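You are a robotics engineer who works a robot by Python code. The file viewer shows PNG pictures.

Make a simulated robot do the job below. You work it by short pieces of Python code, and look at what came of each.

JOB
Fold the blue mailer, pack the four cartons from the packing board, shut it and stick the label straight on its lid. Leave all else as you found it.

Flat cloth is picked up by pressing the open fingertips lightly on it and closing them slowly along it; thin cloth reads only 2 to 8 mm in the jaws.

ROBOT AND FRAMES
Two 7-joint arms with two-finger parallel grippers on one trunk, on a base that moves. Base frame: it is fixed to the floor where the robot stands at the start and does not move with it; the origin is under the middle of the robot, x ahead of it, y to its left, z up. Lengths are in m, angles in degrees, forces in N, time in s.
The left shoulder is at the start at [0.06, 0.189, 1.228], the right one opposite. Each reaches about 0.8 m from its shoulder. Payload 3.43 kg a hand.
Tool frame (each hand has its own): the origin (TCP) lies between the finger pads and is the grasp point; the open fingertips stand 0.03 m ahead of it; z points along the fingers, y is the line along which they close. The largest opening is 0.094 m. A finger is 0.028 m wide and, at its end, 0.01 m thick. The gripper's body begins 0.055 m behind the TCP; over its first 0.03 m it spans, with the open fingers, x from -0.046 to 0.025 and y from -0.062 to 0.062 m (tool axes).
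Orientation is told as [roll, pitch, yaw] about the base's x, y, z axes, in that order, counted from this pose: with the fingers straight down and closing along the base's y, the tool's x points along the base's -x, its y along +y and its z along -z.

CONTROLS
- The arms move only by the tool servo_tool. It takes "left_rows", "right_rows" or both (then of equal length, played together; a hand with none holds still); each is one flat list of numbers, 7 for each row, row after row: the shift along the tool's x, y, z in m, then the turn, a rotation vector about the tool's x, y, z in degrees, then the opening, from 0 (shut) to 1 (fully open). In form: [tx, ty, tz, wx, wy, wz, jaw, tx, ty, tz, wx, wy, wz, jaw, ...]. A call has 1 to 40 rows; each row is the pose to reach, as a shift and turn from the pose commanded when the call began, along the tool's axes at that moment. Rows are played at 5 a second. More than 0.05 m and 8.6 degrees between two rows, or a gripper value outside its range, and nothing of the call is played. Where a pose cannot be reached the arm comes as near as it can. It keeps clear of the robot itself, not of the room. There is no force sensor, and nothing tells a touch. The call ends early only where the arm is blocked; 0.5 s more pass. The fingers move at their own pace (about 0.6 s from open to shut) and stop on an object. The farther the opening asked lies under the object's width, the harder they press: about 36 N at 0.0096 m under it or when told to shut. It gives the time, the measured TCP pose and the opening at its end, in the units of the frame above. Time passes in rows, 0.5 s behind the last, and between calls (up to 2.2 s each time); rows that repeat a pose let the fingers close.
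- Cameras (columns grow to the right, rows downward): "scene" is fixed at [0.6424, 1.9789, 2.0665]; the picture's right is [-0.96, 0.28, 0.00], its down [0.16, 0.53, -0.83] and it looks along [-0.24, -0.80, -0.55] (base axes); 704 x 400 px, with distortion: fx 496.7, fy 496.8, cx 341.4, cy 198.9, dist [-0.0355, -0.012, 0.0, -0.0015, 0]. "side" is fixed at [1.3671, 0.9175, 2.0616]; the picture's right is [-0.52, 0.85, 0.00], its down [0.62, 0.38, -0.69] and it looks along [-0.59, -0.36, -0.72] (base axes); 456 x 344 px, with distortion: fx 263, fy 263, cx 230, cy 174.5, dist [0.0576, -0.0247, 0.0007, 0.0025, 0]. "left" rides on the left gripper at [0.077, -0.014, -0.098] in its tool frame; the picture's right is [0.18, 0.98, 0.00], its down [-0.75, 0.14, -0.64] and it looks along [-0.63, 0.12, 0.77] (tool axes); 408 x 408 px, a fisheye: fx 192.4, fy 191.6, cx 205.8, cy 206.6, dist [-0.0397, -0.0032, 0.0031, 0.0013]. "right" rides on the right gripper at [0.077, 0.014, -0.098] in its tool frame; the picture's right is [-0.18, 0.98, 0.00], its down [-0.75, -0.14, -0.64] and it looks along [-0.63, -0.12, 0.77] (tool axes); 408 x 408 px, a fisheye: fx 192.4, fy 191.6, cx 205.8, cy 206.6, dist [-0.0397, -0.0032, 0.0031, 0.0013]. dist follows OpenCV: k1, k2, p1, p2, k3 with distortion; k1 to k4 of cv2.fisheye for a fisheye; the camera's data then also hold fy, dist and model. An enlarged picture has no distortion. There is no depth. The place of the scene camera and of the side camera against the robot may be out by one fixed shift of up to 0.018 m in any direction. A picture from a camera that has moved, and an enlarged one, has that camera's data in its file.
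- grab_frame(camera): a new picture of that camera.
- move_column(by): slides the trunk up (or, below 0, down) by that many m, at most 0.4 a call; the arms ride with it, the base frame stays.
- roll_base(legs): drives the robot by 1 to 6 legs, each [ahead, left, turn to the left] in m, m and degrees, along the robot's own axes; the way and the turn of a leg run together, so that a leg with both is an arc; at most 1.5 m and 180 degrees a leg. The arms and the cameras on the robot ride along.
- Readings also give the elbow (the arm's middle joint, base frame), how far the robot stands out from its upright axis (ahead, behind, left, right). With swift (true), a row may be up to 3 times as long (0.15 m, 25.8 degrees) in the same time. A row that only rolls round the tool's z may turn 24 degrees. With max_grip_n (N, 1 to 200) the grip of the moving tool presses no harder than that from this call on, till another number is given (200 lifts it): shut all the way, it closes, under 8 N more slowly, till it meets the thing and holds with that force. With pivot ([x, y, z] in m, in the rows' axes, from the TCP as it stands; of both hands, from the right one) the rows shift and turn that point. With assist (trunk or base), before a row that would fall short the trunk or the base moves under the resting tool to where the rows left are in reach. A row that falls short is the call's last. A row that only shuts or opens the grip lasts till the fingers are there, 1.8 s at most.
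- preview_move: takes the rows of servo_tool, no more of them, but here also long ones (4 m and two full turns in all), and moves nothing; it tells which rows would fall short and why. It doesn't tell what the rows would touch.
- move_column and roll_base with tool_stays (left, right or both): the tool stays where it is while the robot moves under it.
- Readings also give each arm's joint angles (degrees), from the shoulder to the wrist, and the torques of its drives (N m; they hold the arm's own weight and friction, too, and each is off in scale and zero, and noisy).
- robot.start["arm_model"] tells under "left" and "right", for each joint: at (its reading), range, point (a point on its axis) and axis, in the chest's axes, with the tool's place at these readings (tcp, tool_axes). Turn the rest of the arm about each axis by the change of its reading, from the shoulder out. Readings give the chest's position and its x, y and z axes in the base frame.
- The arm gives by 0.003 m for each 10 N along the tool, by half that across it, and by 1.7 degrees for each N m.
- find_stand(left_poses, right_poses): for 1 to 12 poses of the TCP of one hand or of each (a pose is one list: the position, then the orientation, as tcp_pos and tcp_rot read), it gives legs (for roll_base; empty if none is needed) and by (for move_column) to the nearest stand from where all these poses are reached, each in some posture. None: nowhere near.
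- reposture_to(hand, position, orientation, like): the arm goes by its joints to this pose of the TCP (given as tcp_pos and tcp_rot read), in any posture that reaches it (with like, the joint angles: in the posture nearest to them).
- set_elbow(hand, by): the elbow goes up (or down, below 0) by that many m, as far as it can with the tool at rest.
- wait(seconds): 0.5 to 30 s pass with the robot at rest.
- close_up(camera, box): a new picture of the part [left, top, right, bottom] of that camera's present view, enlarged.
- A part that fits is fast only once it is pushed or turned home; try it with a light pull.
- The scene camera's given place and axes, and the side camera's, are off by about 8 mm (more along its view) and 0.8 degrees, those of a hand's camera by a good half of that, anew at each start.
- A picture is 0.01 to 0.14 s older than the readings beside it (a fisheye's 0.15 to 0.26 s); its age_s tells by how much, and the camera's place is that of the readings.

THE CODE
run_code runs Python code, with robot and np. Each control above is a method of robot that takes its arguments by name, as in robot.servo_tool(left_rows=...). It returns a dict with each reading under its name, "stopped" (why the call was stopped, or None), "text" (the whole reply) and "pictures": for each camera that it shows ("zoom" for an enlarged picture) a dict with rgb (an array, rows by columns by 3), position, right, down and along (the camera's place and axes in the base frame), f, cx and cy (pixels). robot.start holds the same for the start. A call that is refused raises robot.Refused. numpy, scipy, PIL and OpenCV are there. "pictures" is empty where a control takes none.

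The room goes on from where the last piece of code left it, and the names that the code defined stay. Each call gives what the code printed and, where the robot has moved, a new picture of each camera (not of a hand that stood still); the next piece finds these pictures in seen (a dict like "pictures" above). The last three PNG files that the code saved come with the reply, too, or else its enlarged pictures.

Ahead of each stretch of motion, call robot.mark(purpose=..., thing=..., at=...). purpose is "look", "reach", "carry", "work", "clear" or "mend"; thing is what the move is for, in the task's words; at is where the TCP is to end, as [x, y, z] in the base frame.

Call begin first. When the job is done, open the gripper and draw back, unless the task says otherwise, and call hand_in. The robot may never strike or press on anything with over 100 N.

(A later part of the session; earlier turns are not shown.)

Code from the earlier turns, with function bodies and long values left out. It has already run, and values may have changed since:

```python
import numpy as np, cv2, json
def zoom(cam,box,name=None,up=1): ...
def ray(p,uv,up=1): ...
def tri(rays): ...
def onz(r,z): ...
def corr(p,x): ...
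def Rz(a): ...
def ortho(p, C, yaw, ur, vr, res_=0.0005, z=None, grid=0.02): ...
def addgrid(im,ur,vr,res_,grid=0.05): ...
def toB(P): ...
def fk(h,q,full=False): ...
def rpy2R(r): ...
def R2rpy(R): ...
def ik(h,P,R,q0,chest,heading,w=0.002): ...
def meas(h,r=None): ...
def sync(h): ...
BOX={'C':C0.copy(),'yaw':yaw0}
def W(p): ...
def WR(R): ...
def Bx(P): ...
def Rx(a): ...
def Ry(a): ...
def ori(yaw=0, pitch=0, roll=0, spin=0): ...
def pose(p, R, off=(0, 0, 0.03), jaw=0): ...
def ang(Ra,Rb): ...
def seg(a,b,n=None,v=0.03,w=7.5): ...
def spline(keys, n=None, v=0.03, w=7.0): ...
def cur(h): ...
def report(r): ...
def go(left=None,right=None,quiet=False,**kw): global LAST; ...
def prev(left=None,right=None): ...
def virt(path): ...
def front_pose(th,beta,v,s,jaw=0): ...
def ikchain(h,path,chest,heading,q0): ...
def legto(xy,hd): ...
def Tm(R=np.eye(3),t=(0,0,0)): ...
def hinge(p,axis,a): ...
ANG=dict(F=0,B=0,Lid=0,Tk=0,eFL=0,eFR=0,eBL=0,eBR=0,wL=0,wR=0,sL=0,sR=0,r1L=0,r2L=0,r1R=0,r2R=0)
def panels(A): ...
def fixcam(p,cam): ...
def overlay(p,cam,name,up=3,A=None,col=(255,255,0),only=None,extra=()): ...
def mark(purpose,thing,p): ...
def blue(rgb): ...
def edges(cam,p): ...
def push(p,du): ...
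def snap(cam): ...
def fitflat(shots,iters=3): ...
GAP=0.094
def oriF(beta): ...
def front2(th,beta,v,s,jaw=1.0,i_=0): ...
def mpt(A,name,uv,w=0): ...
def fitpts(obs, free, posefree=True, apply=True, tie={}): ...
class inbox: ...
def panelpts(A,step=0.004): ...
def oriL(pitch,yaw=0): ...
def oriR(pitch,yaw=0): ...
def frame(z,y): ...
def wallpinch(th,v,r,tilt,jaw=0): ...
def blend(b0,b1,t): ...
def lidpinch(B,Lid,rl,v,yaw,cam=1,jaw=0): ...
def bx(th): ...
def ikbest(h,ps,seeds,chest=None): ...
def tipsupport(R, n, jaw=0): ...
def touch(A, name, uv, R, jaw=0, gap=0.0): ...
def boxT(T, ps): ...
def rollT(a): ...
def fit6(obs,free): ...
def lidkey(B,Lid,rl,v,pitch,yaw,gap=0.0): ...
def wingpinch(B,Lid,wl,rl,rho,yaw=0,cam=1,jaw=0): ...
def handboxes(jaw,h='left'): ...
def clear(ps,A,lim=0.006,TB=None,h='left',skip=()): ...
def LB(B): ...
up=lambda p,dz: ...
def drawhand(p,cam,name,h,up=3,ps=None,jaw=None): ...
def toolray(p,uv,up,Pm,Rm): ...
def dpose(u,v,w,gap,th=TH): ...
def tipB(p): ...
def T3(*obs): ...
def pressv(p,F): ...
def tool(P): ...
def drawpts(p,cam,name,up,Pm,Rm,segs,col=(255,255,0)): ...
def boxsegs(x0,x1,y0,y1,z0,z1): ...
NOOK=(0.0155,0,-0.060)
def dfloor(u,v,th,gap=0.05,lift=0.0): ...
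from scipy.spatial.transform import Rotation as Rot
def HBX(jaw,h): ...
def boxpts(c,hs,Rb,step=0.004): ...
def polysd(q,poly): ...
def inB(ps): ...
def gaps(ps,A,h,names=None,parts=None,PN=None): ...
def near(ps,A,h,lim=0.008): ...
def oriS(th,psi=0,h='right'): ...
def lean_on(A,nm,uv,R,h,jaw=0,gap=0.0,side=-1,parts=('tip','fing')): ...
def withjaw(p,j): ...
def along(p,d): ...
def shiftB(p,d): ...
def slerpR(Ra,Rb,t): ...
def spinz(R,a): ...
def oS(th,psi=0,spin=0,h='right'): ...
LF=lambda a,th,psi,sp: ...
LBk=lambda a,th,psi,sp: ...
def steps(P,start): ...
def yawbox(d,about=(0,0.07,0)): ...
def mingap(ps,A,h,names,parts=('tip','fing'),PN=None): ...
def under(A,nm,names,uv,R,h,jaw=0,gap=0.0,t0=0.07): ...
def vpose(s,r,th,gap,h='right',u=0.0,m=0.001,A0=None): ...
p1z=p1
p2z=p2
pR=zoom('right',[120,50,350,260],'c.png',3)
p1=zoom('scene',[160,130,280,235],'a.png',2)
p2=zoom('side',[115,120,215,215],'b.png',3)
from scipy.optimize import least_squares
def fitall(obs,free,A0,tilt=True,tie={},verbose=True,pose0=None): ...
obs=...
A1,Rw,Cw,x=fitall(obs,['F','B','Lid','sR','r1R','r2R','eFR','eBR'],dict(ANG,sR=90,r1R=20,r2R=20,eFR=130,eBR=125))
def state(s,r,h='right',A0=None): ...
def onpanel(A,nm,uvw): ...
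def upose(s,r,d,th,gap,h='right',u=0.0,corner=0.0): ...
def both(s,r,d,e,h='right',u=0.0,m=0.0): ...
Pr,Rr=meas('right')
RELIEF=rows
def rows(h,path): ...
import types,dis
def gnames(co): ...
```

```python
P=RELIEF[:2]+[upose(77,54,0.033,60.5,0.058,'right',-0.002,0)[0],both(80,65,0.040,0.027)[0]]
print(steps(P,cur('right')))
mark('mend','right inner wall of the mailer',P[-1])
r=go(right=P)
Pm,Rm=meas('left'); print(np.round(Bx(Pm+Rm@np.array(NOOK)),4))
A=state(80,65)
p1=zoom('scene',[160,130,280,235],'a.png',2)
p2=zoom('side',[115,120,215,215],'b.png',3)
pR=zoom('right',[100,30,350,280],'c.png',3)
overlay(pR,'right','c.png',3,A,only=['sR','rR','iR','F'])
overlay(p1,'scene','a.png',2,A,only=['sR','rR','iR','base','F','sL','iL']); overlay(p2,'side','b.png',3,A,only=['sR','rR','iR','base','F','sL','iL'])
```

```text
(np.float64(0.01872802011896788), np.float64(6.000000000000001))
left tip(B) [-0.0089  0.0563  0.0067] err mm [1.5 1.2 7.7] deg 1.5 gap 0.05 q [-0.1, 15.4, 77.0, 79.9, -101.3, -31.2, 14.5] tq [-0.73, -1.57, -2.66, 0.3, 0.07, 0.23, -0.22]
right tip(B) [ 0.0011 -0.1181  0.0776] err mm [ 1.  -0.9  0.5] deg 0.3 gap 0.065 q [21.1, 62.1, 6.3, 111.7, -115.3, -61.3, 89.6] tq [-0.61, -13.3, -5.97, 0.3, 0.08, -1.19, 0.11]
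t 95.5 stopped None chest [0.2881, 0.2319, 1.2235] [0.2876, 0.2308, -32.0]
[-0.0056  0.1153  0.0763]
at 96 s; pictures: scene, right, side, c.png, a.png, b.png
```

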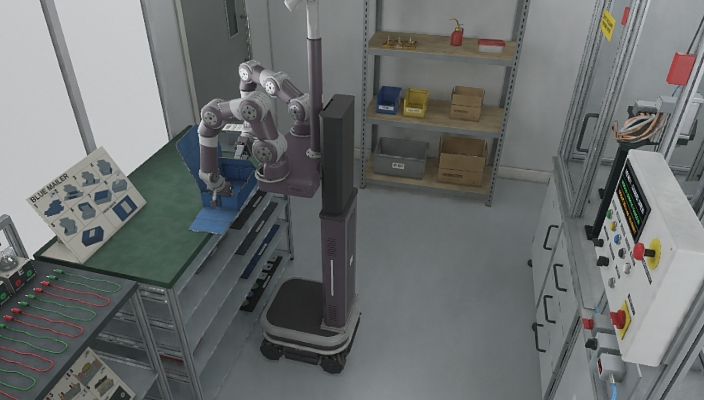

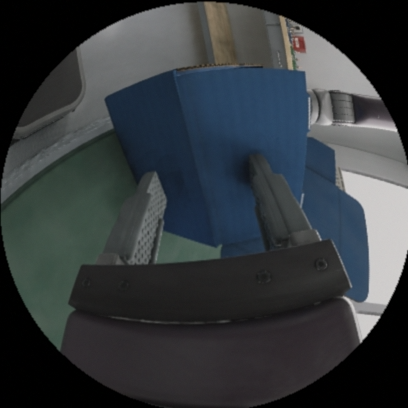

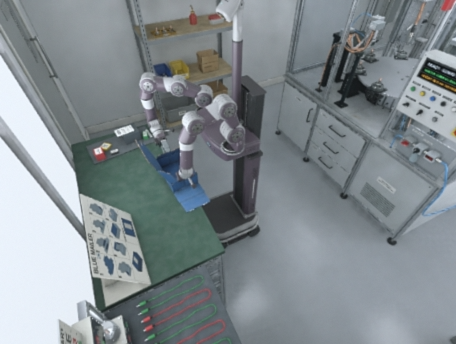

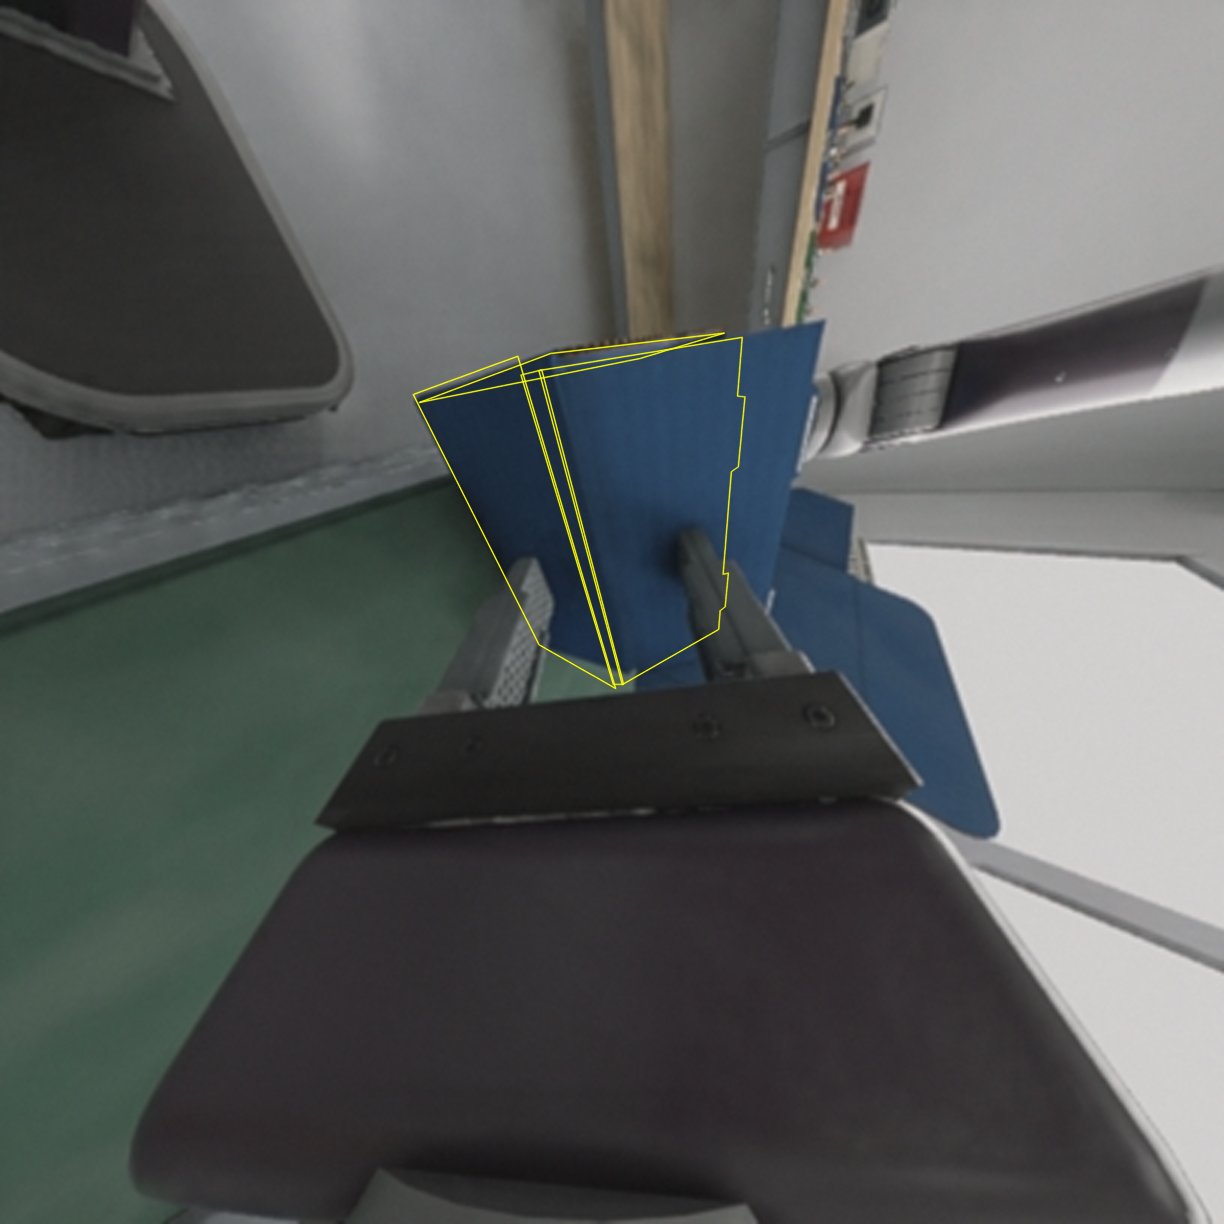

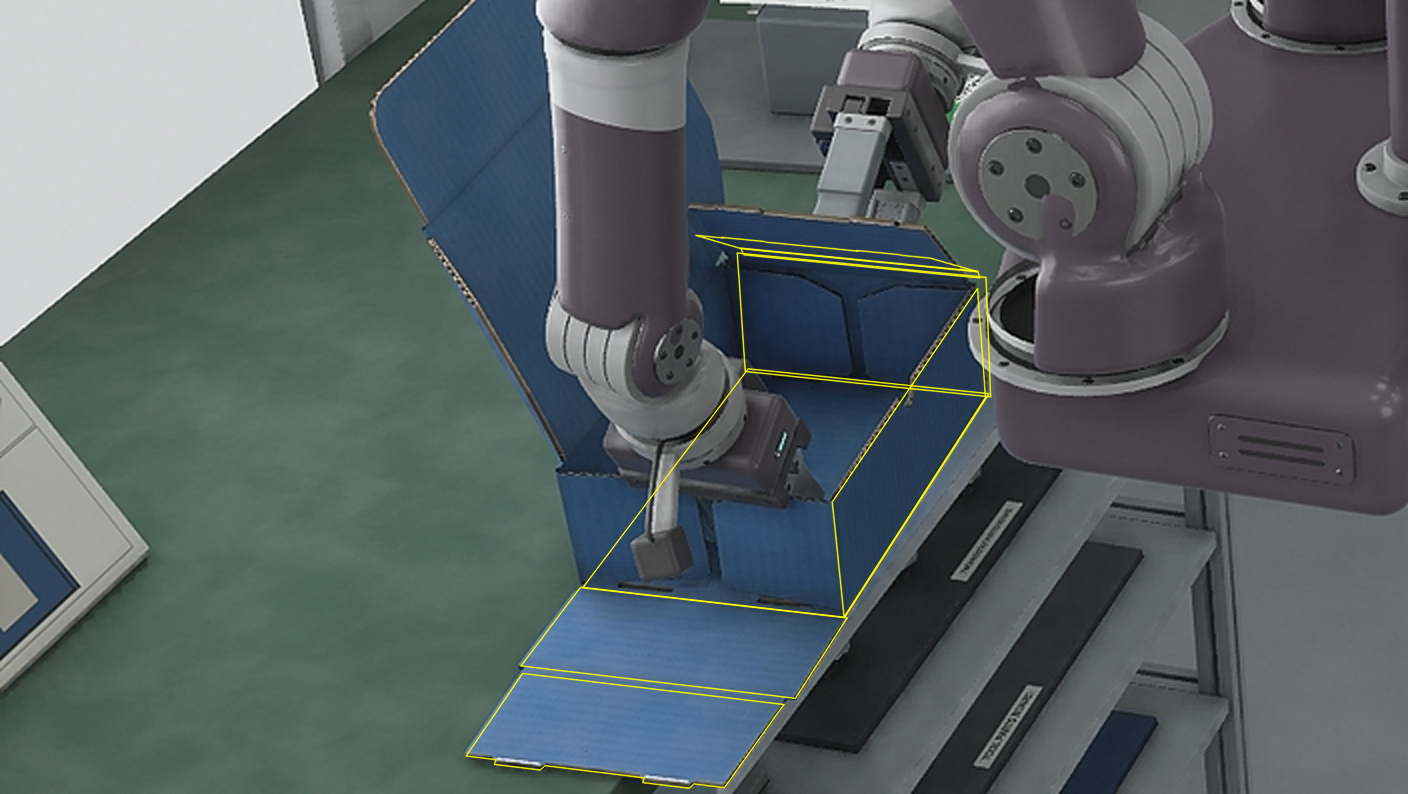

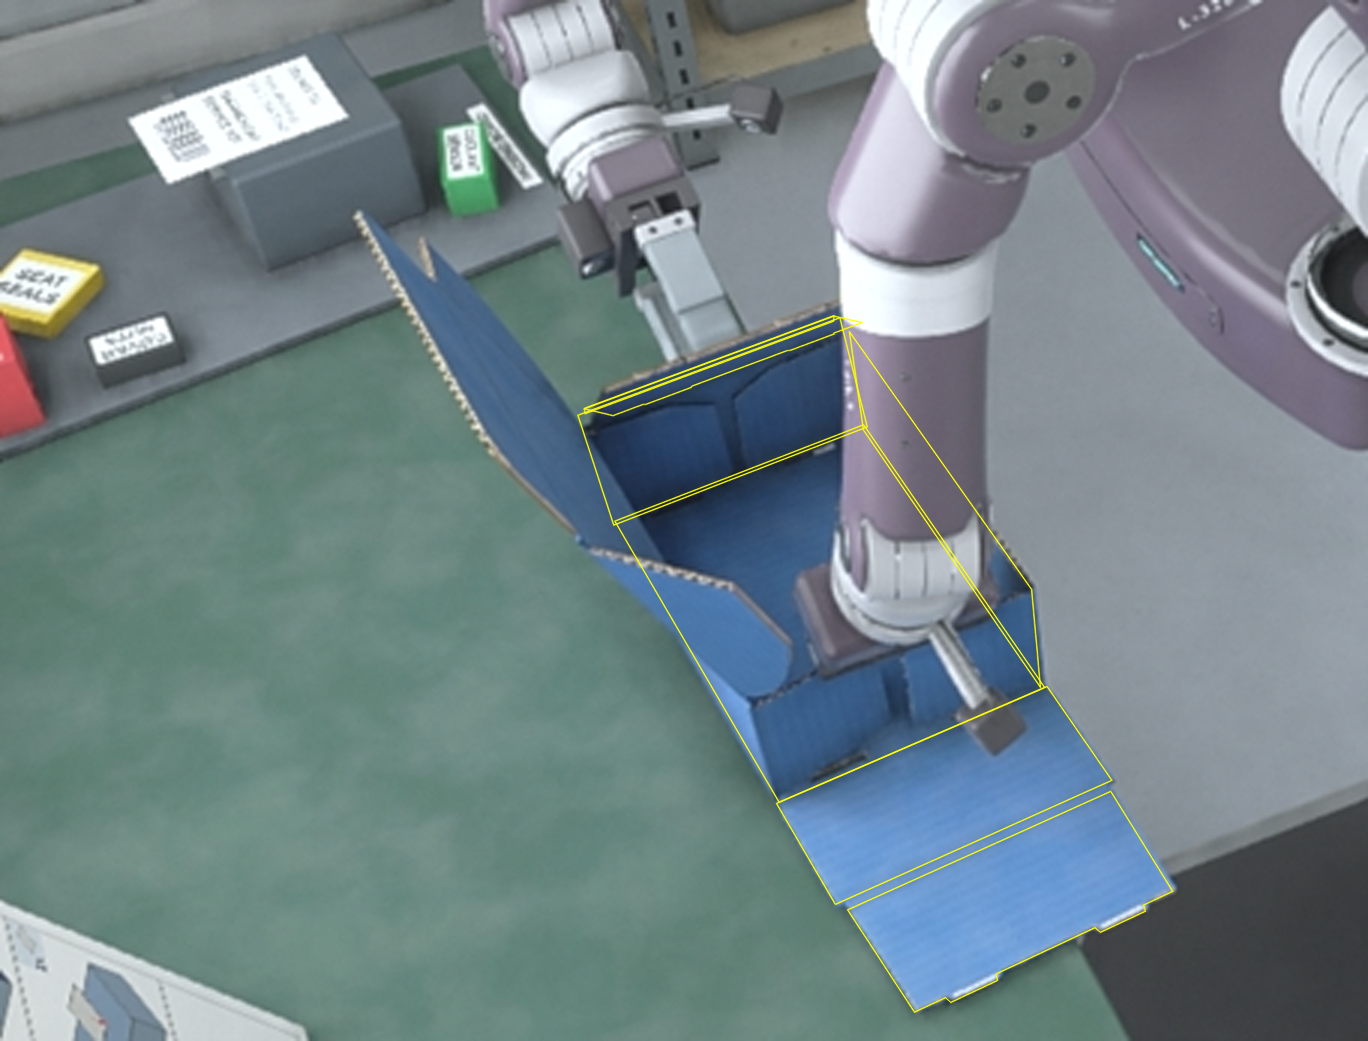

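```python
pR=zoom('right',[90,50,320,270],'c.png',3)
p1z=zoom('scene',[215,150,265,190],'a.png',2)
p2z=zoom('side',[150,140,190,172],'b.png',3)
```

```text
at 96 s; pictures: c.png, a.png, b.png
```

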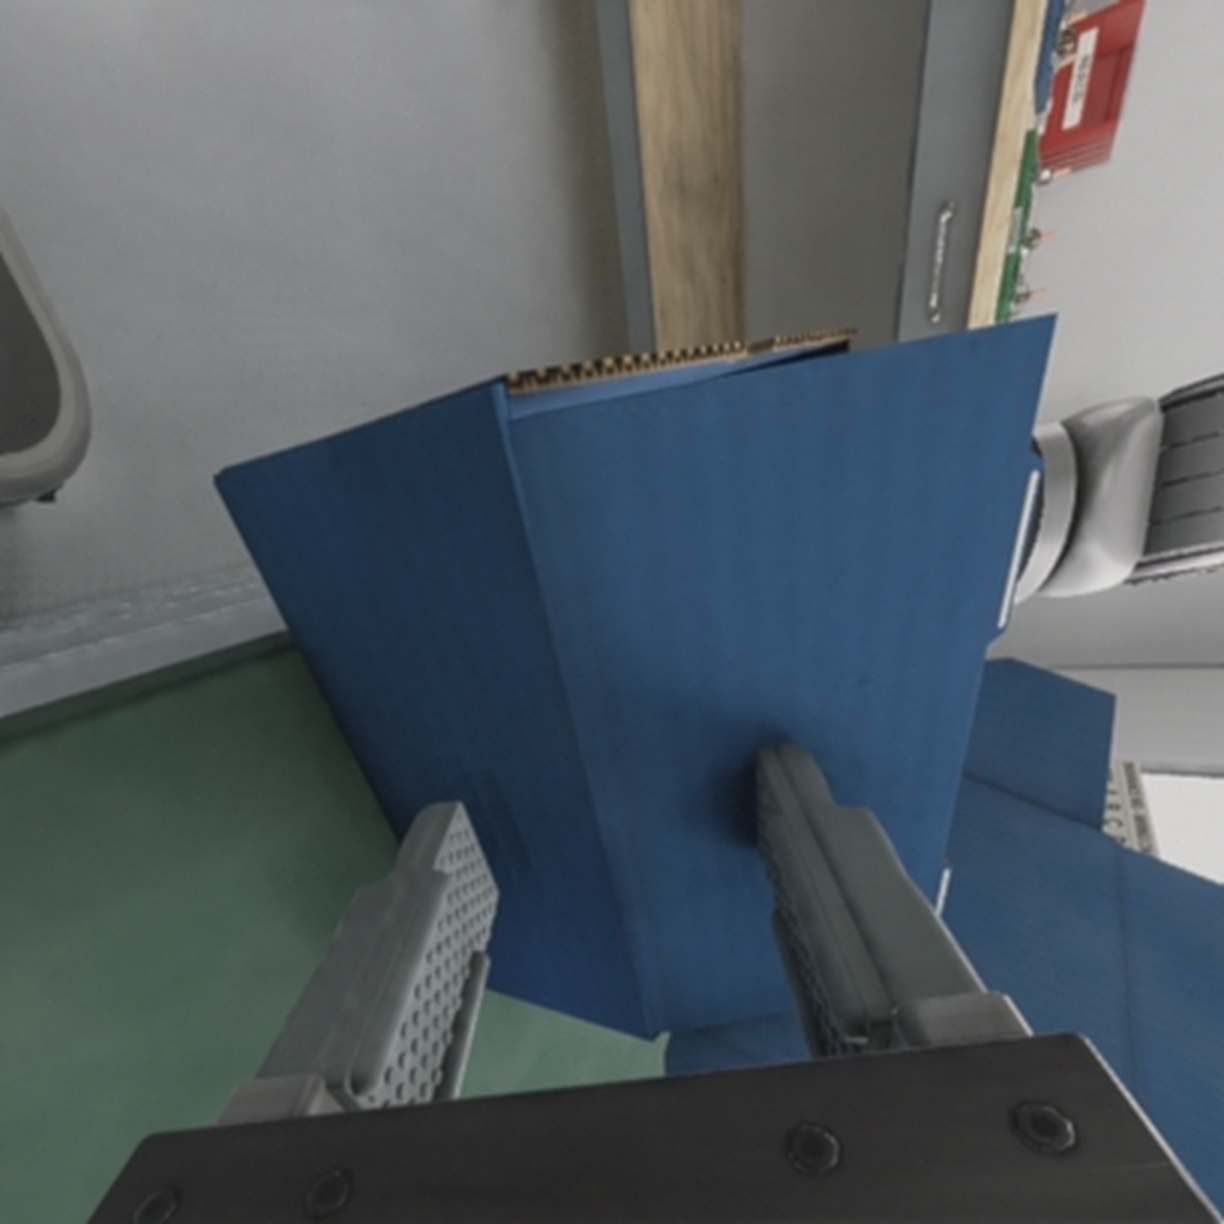

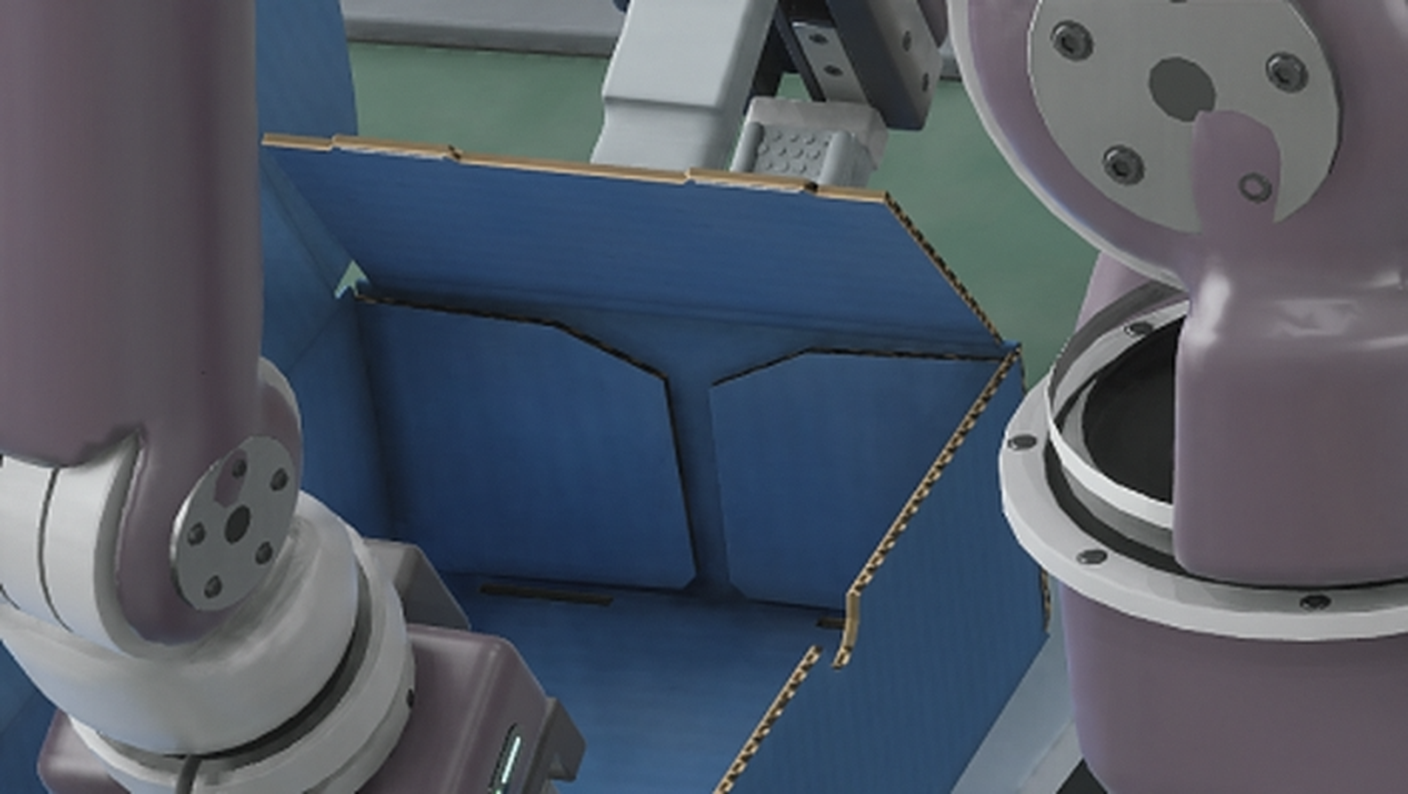

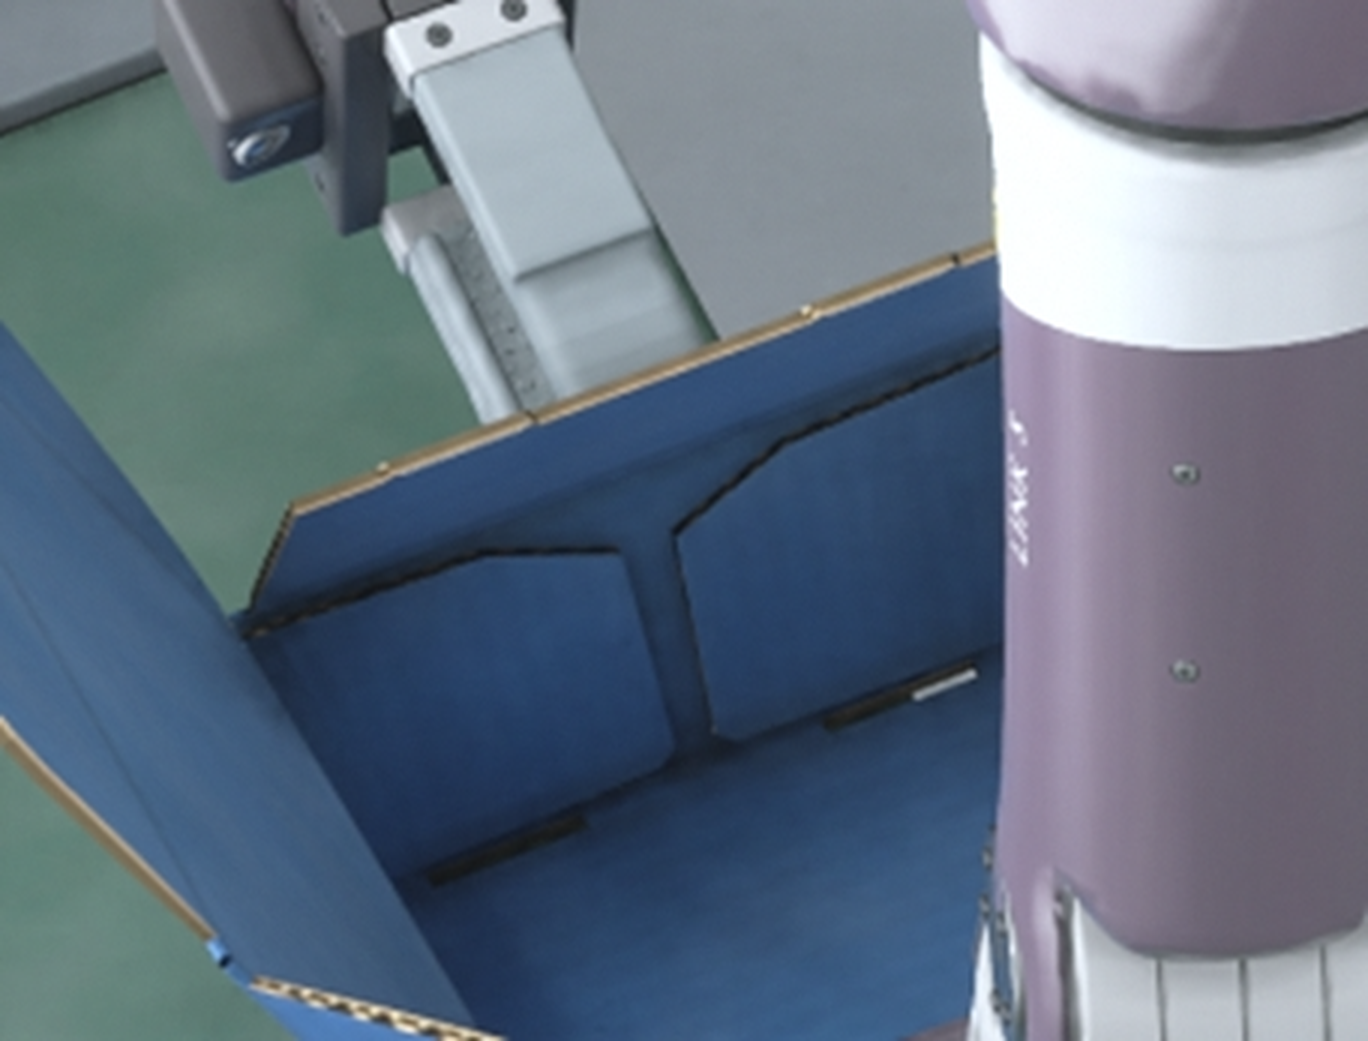

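```python
obs=[(p1,'scene',2,[('base',(0.0785,0.1225,0),(582,587)),('base',(-0.0785,0.1225,0),(845,617)),('F',(-0.1575,0.12),(832,501)),('B',(0.157,0.12),(557,470))]),
 (p1z,'scene',2,[('iR',(-0.073,-0.283),(887,196)),('iR',(0.073,-0.283),(263,140)),('sR',(-0.080,-0.2005),(1017,345)),('base',(0.026,-0.114,0),(611,604)),('base',(0.058,-0.114,0),(480,594))]),
 (p2z,'side',3,[('iR',(0.073,-0.283),(293,506)),('sR',(0.080,-0.2005),(231,619)),('base',(0.058,-0.114,0),(433,886)),('base',(-0.058,-0.114,0),(977,677))]),
 (p2,'side',3,[('base',(0.0785,0.1225,0),(779,802)),('base',(-0.0785,0.1225,0),(1046,688)),('F',(-0.1575,0.12),(1033,590)),('B',(0.157,0.12),(752,705))]),
 (pR,'right',3,[('sR',(-0.080,-0.1225,-0.003),(214,479)),('sR',(-0.080,-0.2005,-0.003),(493,381)),('iR',(-0.076,-0.207,-0.003),(510,422)),('iR',(-0.073,-0.283,-0.003),(1057,314)),('sR',(0.080,-0.2005,-0.003),(650,1038)),('F',(-0.1575,0.12),(855,332)),('F',(-0.1575,-0.12),(510,381))])]
A1,Rw,Cw,x=fitall(obs,['F','B','sR','r1R','r2R'],state(88,40),tilt=False)
Pr,Rr=meas('right')
for s in (1,-1): print('tip pad corner',np.round(Rw.T@(Pr+Rr@np.array([0,s*0.0325,0.03])-Cw),4),'back',np.round(Rw.T@(Pr+Rr@np.array([0,s*0.041,0.03])-Cw),4))
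for nm,ob in (('iR front tip',[(fixcam(p1z,'scene'),(887,194),2),(fixcam(pR,'right'),(1057,314),3)]),('iR back tip',[(fixcam(p1z,'scene'),(263,140),2),(fixcam(p2z,'side'),(293,506),3)]),('sR top front',[(fixcam(p1z,'scene'),(1019,344),2),(fixcam(pR,'right'),(495,380),3)]),('iR root front',[(fixcam(p1z,'scene'),(1003,342),2),(fixcam(pR,'right'),(510,422),3)])):
    P,e=T3(*ob); print(nm,np.round(Rw.T@(P-Cw),4),np.round(e,4))
print(np.round(panels(A1)['iR'][0][:2],4))
```

```text
du,dv mm [0.6 0.8] yaw 0.28 dw 0.0 tilt about u,v [-0.  0.] {'F': 88.5, 'B': 88.7, 'sR': 91.2, 'r1R': 36.6, 'r2R': -1.8}
[[-0.3, 0.9], [-0.6, 0.3], [0.5, -0.4], [0.9, 1.3], [0.1, 0.3], [0.6, -0.1], [0.3, 2.1], [-0.6, 1.5], [-0.1, 0.9], [-0.5, -0.6], [0.1, 1.4], [0.0, 0.5], [0.4, -0.5], [0.1, 0.9], [-0.8, -0.2], [0.0, -1.5], [-0.9, 0.8], [-1.2, 1.7], [0.8, 1.0], [-0.1, -5.3], [0.1, 4.7], [0.5, 0.8], [0.9, 1.0], [-0.2, 1.3]]
tip pad corner [-0.0002 -0.1034  0.1061] back [-0.0002 -0.0994  0.1136]
tip pad corner [-0.     -0.1344  0.049 ] back [-0.     -0.1385  0.0416]
iR front tip [-0.0741 -0.0669  0.1478] [0.0013 0.0013]
iR back tip [ 0.0728 -0.0706  0.1438] [0. 0.]
sR top front [-0.0803 -0.1222  0.0783] [0.0006 0.0006]
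iR root front [-0.0759 -0.1219  0.0787] [0.0001 0.0001]
[[-0.076  -0.1157  0.0807]
 [-0.073  -0.071   0.1422]]
at 96 s; pictures: none, as the robot has not moved
```

```python
BOX['C']=Cw.copy(); BOX['yaw']+=x[2]
ANG.update(F=88.5,B=88.5)
P=[]
for a,m in (((90,52,0.035,0.028),0.005),((90,67,0.038,0.030),0.002),((90,82,0.041,0.034),0.0012),((90,97,0.044,0.038),0.001),((90,108,0.046,0.041),0.001)):
    ps,A,th,gap=both(*a,m=m); P.append(ps); print(a,round(th,1),round(gap,4),tipB(ps))
print(steps(P,cur('right')),prev(right=P))
mark('work','right inner wall of the mailer',P[-1])
r=go(right=P)
p1=zoom('scene',[200,145,270,200],'a.png',2)
p2=zoom('side',[145,135,200,180],'b.png',3)
pR=zoom('right',[90,50,320,270],'c.png',3)
overlay(pR,'right','c.png',3,A,only=['sR','rR','iR','F'])
overlay(p1,'scene','a.png',2,A,only=['iR','base']); overlay(p2,'side','b.png',3,A,only=['iR','base'])
```

```text
(90, 52, 0.035, 0.028) 57.5 0.0671 [-0.     -0.111   0.0768]
(90, 67, 0.038, 0.03) 51.2 0.0662 [-0.     -0.1053  0.0723]
(90, 82, 0.041, 0.034) 44.2 0.0661 [-0.     -0.1015  0.0655]
(90, 97, 0.044, 0.038) 36.9 0.064 [ 0.     -0.0994  0.0577]
(90, 108, 0.046, 0.041) 31.6 0.061 [-0.     -0.099   0.0515]
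(np.float64(0.008348512857602514), np.float64(7.346280557278298)) every row is in reach
left tip(B) [-0.0094  0.0549  0.0067] err mm [1.3 0.7 7.7] deg 1.3 gap 0.05 q [-0.1, 16.7, 77.5, 78.5, -100.9, -31.3, 13.8] tq [-0.71, -1.43, -1.99, 0.78, 0.02, 1.01, -0.19]
right tip(B) [ 0.0009 -0.0998  0.0528] err mm [ 0.8 -0.8  1.2] deg 0.2 gap 0.0611 q [3.6, 49.8, 8.4, 122.4, -97.2, -31.6, 88.9] tq [-0.31, -11.88, -5.91, 0.07, -0.06, -0.31, 0.07]
t 97.1 stopped None chest [0.288, 0.2322, 1.2303] [0.2877, 0.2307, -32.0]
at 97 s; pictures: scene, right, side, c.png, a.png, b.png
```

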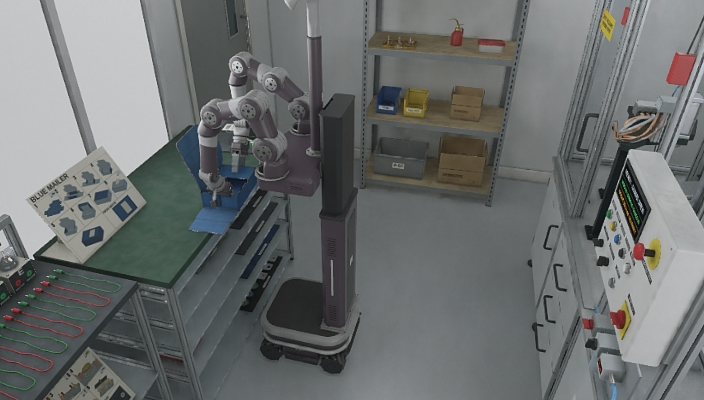

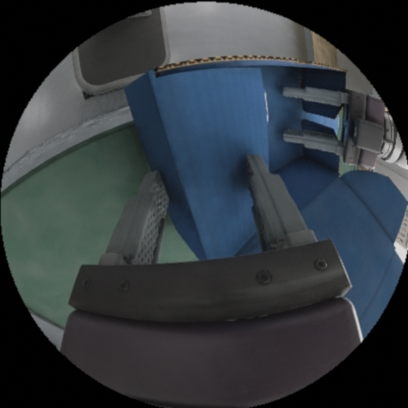

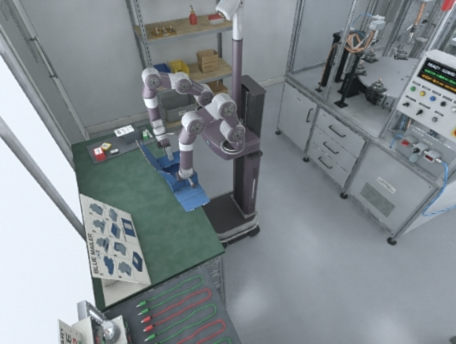

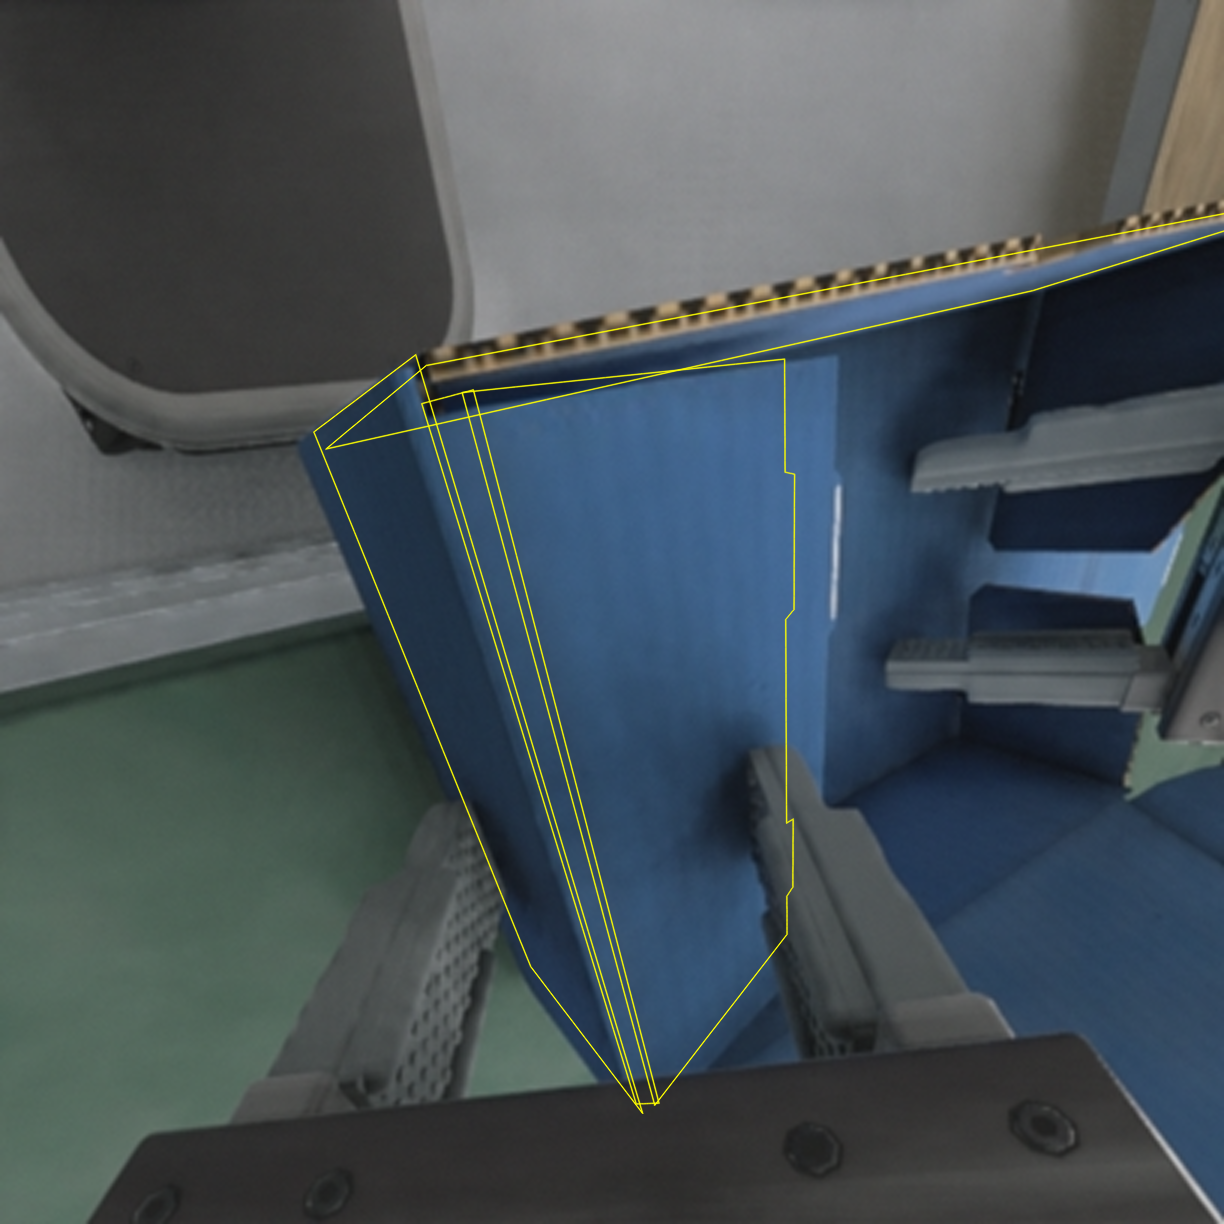

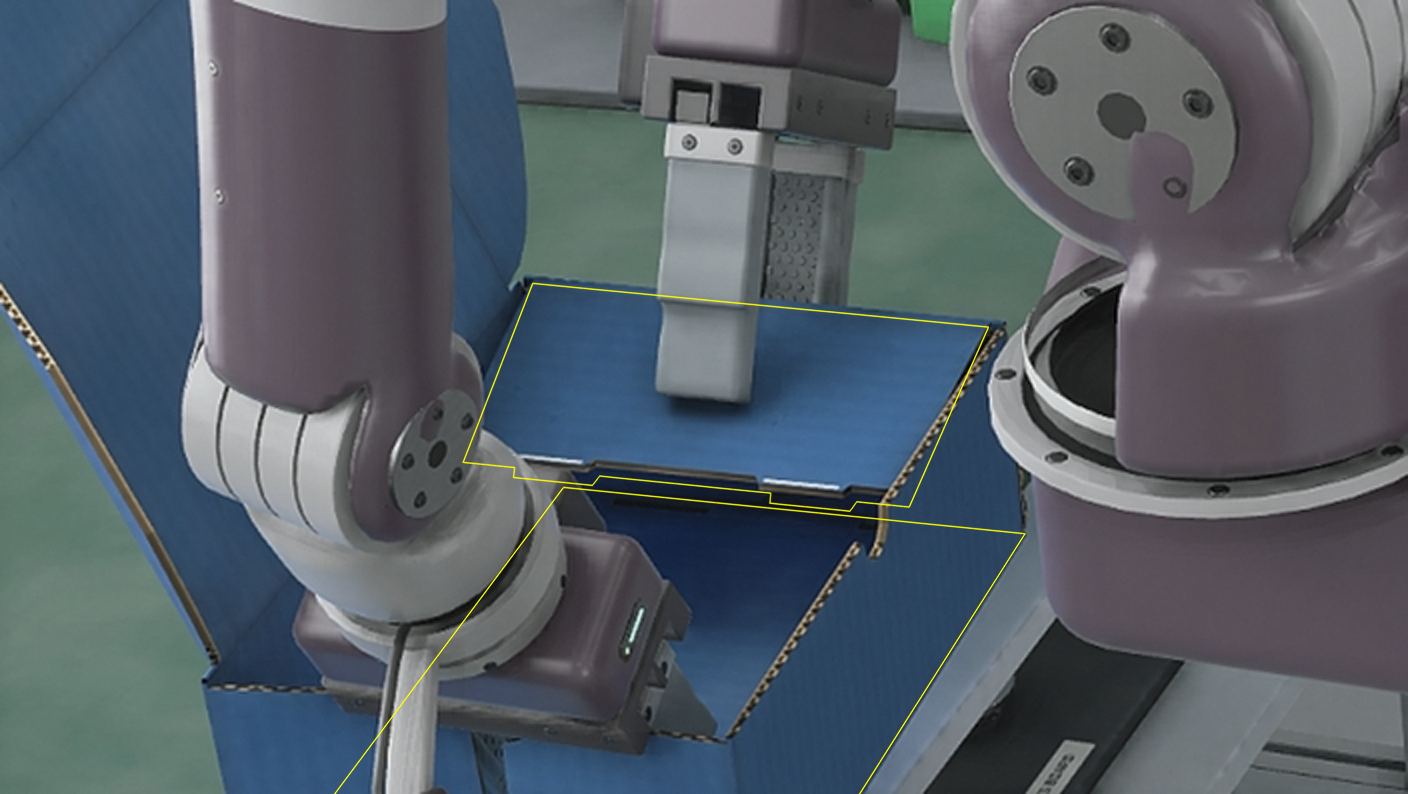

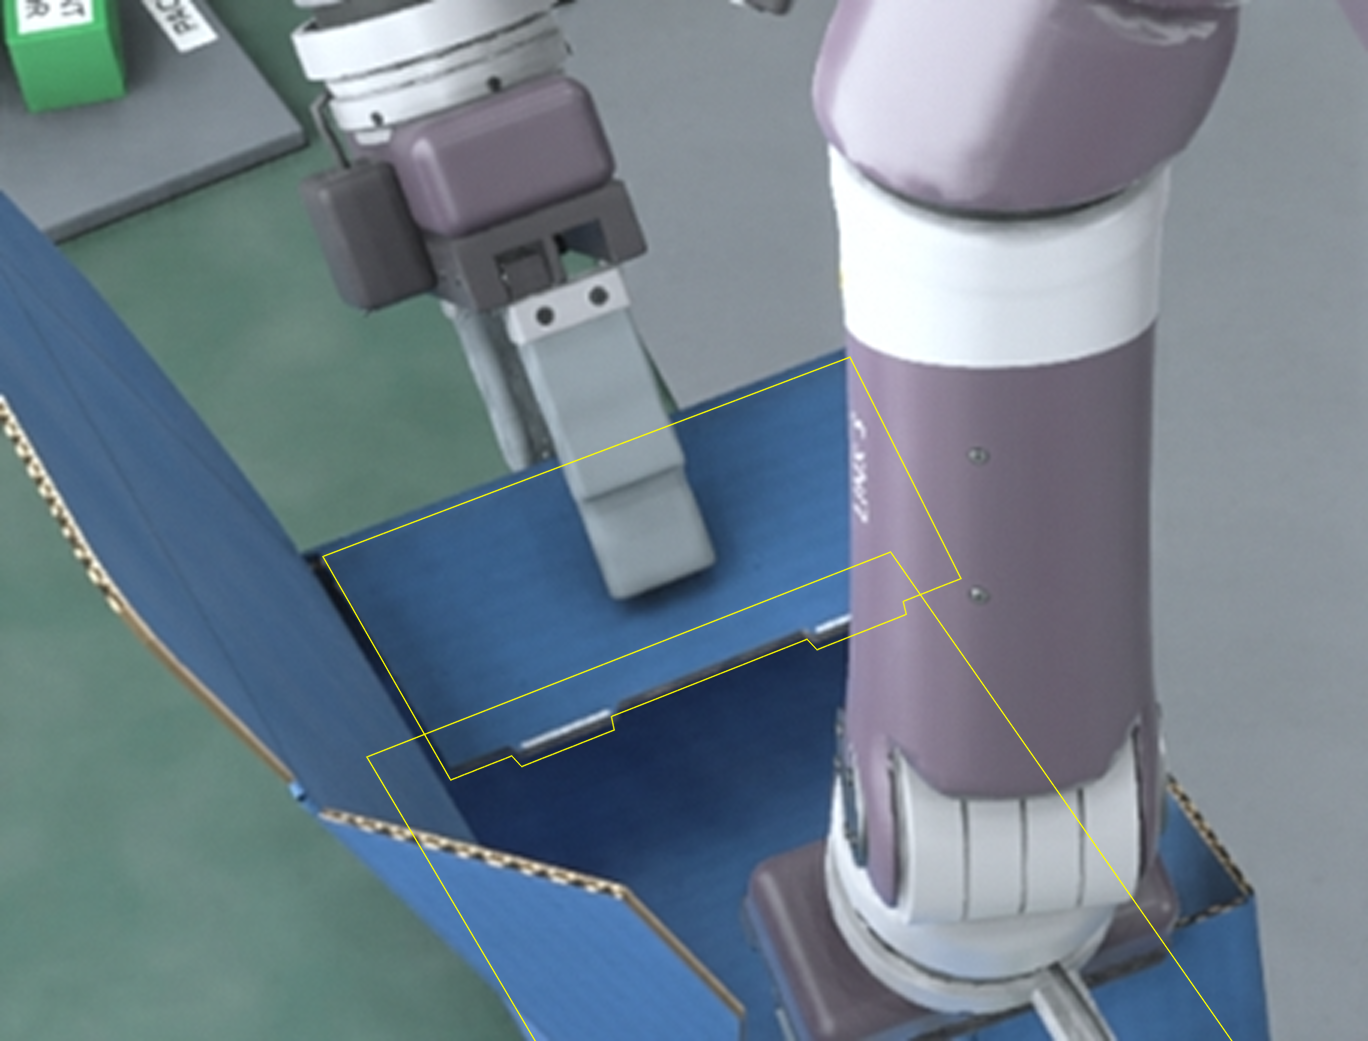

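```python
P=[]
for a,m in (((90,122,0.049,0.046),0.0015),((90,135,0.053,0.052),0.0015),((90,147,0.058,0.058),0.0015),((90,157,0.062,0.063),0.0015),((90,165,0.065,0.066),0.0015),((90,172,0.066,0.067),0.0015)):
    ps,A,th,gap=both(*a,m=m); P.append(ps); print(a,round(th,1),round(gap,4),tipB(ps))
PIN=pose((0,-0.1195,0.011),oriS(0,0),jaw=0.0)
P+=[withjaw(PIN,0.011/GAP),PIN]
print(steps(P,cur('right')),prev(right=P))
mark('work','right inner wall of the mailer',P[-1])
r=go(right=P)
A=state(90,180)
p1=zoom('scene',[215,150,265,190],'a.png',2)
p2=zoom('side',[150,140,190,172],'b.png',3)
pR=zoom('right',[110,40,300,230],'c.png',3)
```

```text
(90, 122, 0.049, 0.046) 25.6 0.0566 [ 0.     -0.1     0.0427]
(90, 135, 0.053, 0.052) 20.8 0.0509 [ 0.     -0.1017  0.0335]
(90, 147, 0.058, 0.058) 15.9 0.0438 [-0.     -0.1045  0.0245]
(90, 157, 0.062, 0.063) 12.6 0.0358 [-0.     -0.108   0.0174]
(90, 165, 0.065, 0.066) 9.1 0.0281 [ 0.     -0.1116  0.0127]
(90, 172, 0.066, 0.067) 6.5 0.0203 [-0.     -0.1154  0.0107]
(np.float64(0.00822786851073977), np.float64(6.522766138954014)) every row is in reach
left tip(B) [-0.01    0.0548  0.006 ] err mm [0.8 0.6 7. ] deg 1.3 gap 0.05 q [-0.4, 16.9, 77.3, 78.4, -100.8, -31.2, 14.2] tq [1.14, -1.59, -1.75, 1.63, -0.31, 1.4, -0.42]
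right tip(B) [ 0.0007 -0.1133  0.0196] err mm [0.4 4.6 8.6] deg 3.0 gap 0.0246 q [-14.3, 46.8, 13.4, 119.5, -75.5, -3.1, 85.2] tq [3.72, -3.54, -0.27, 2.83, -0.1, 4.46, 0.0]
t 99.5 stopped None chest [0.2886, 0.2341, 1.23] [0.2877, 0.2308, -32.0]
at 100 s; pictures: scene, right, side, a.png, b.png, c.png
```

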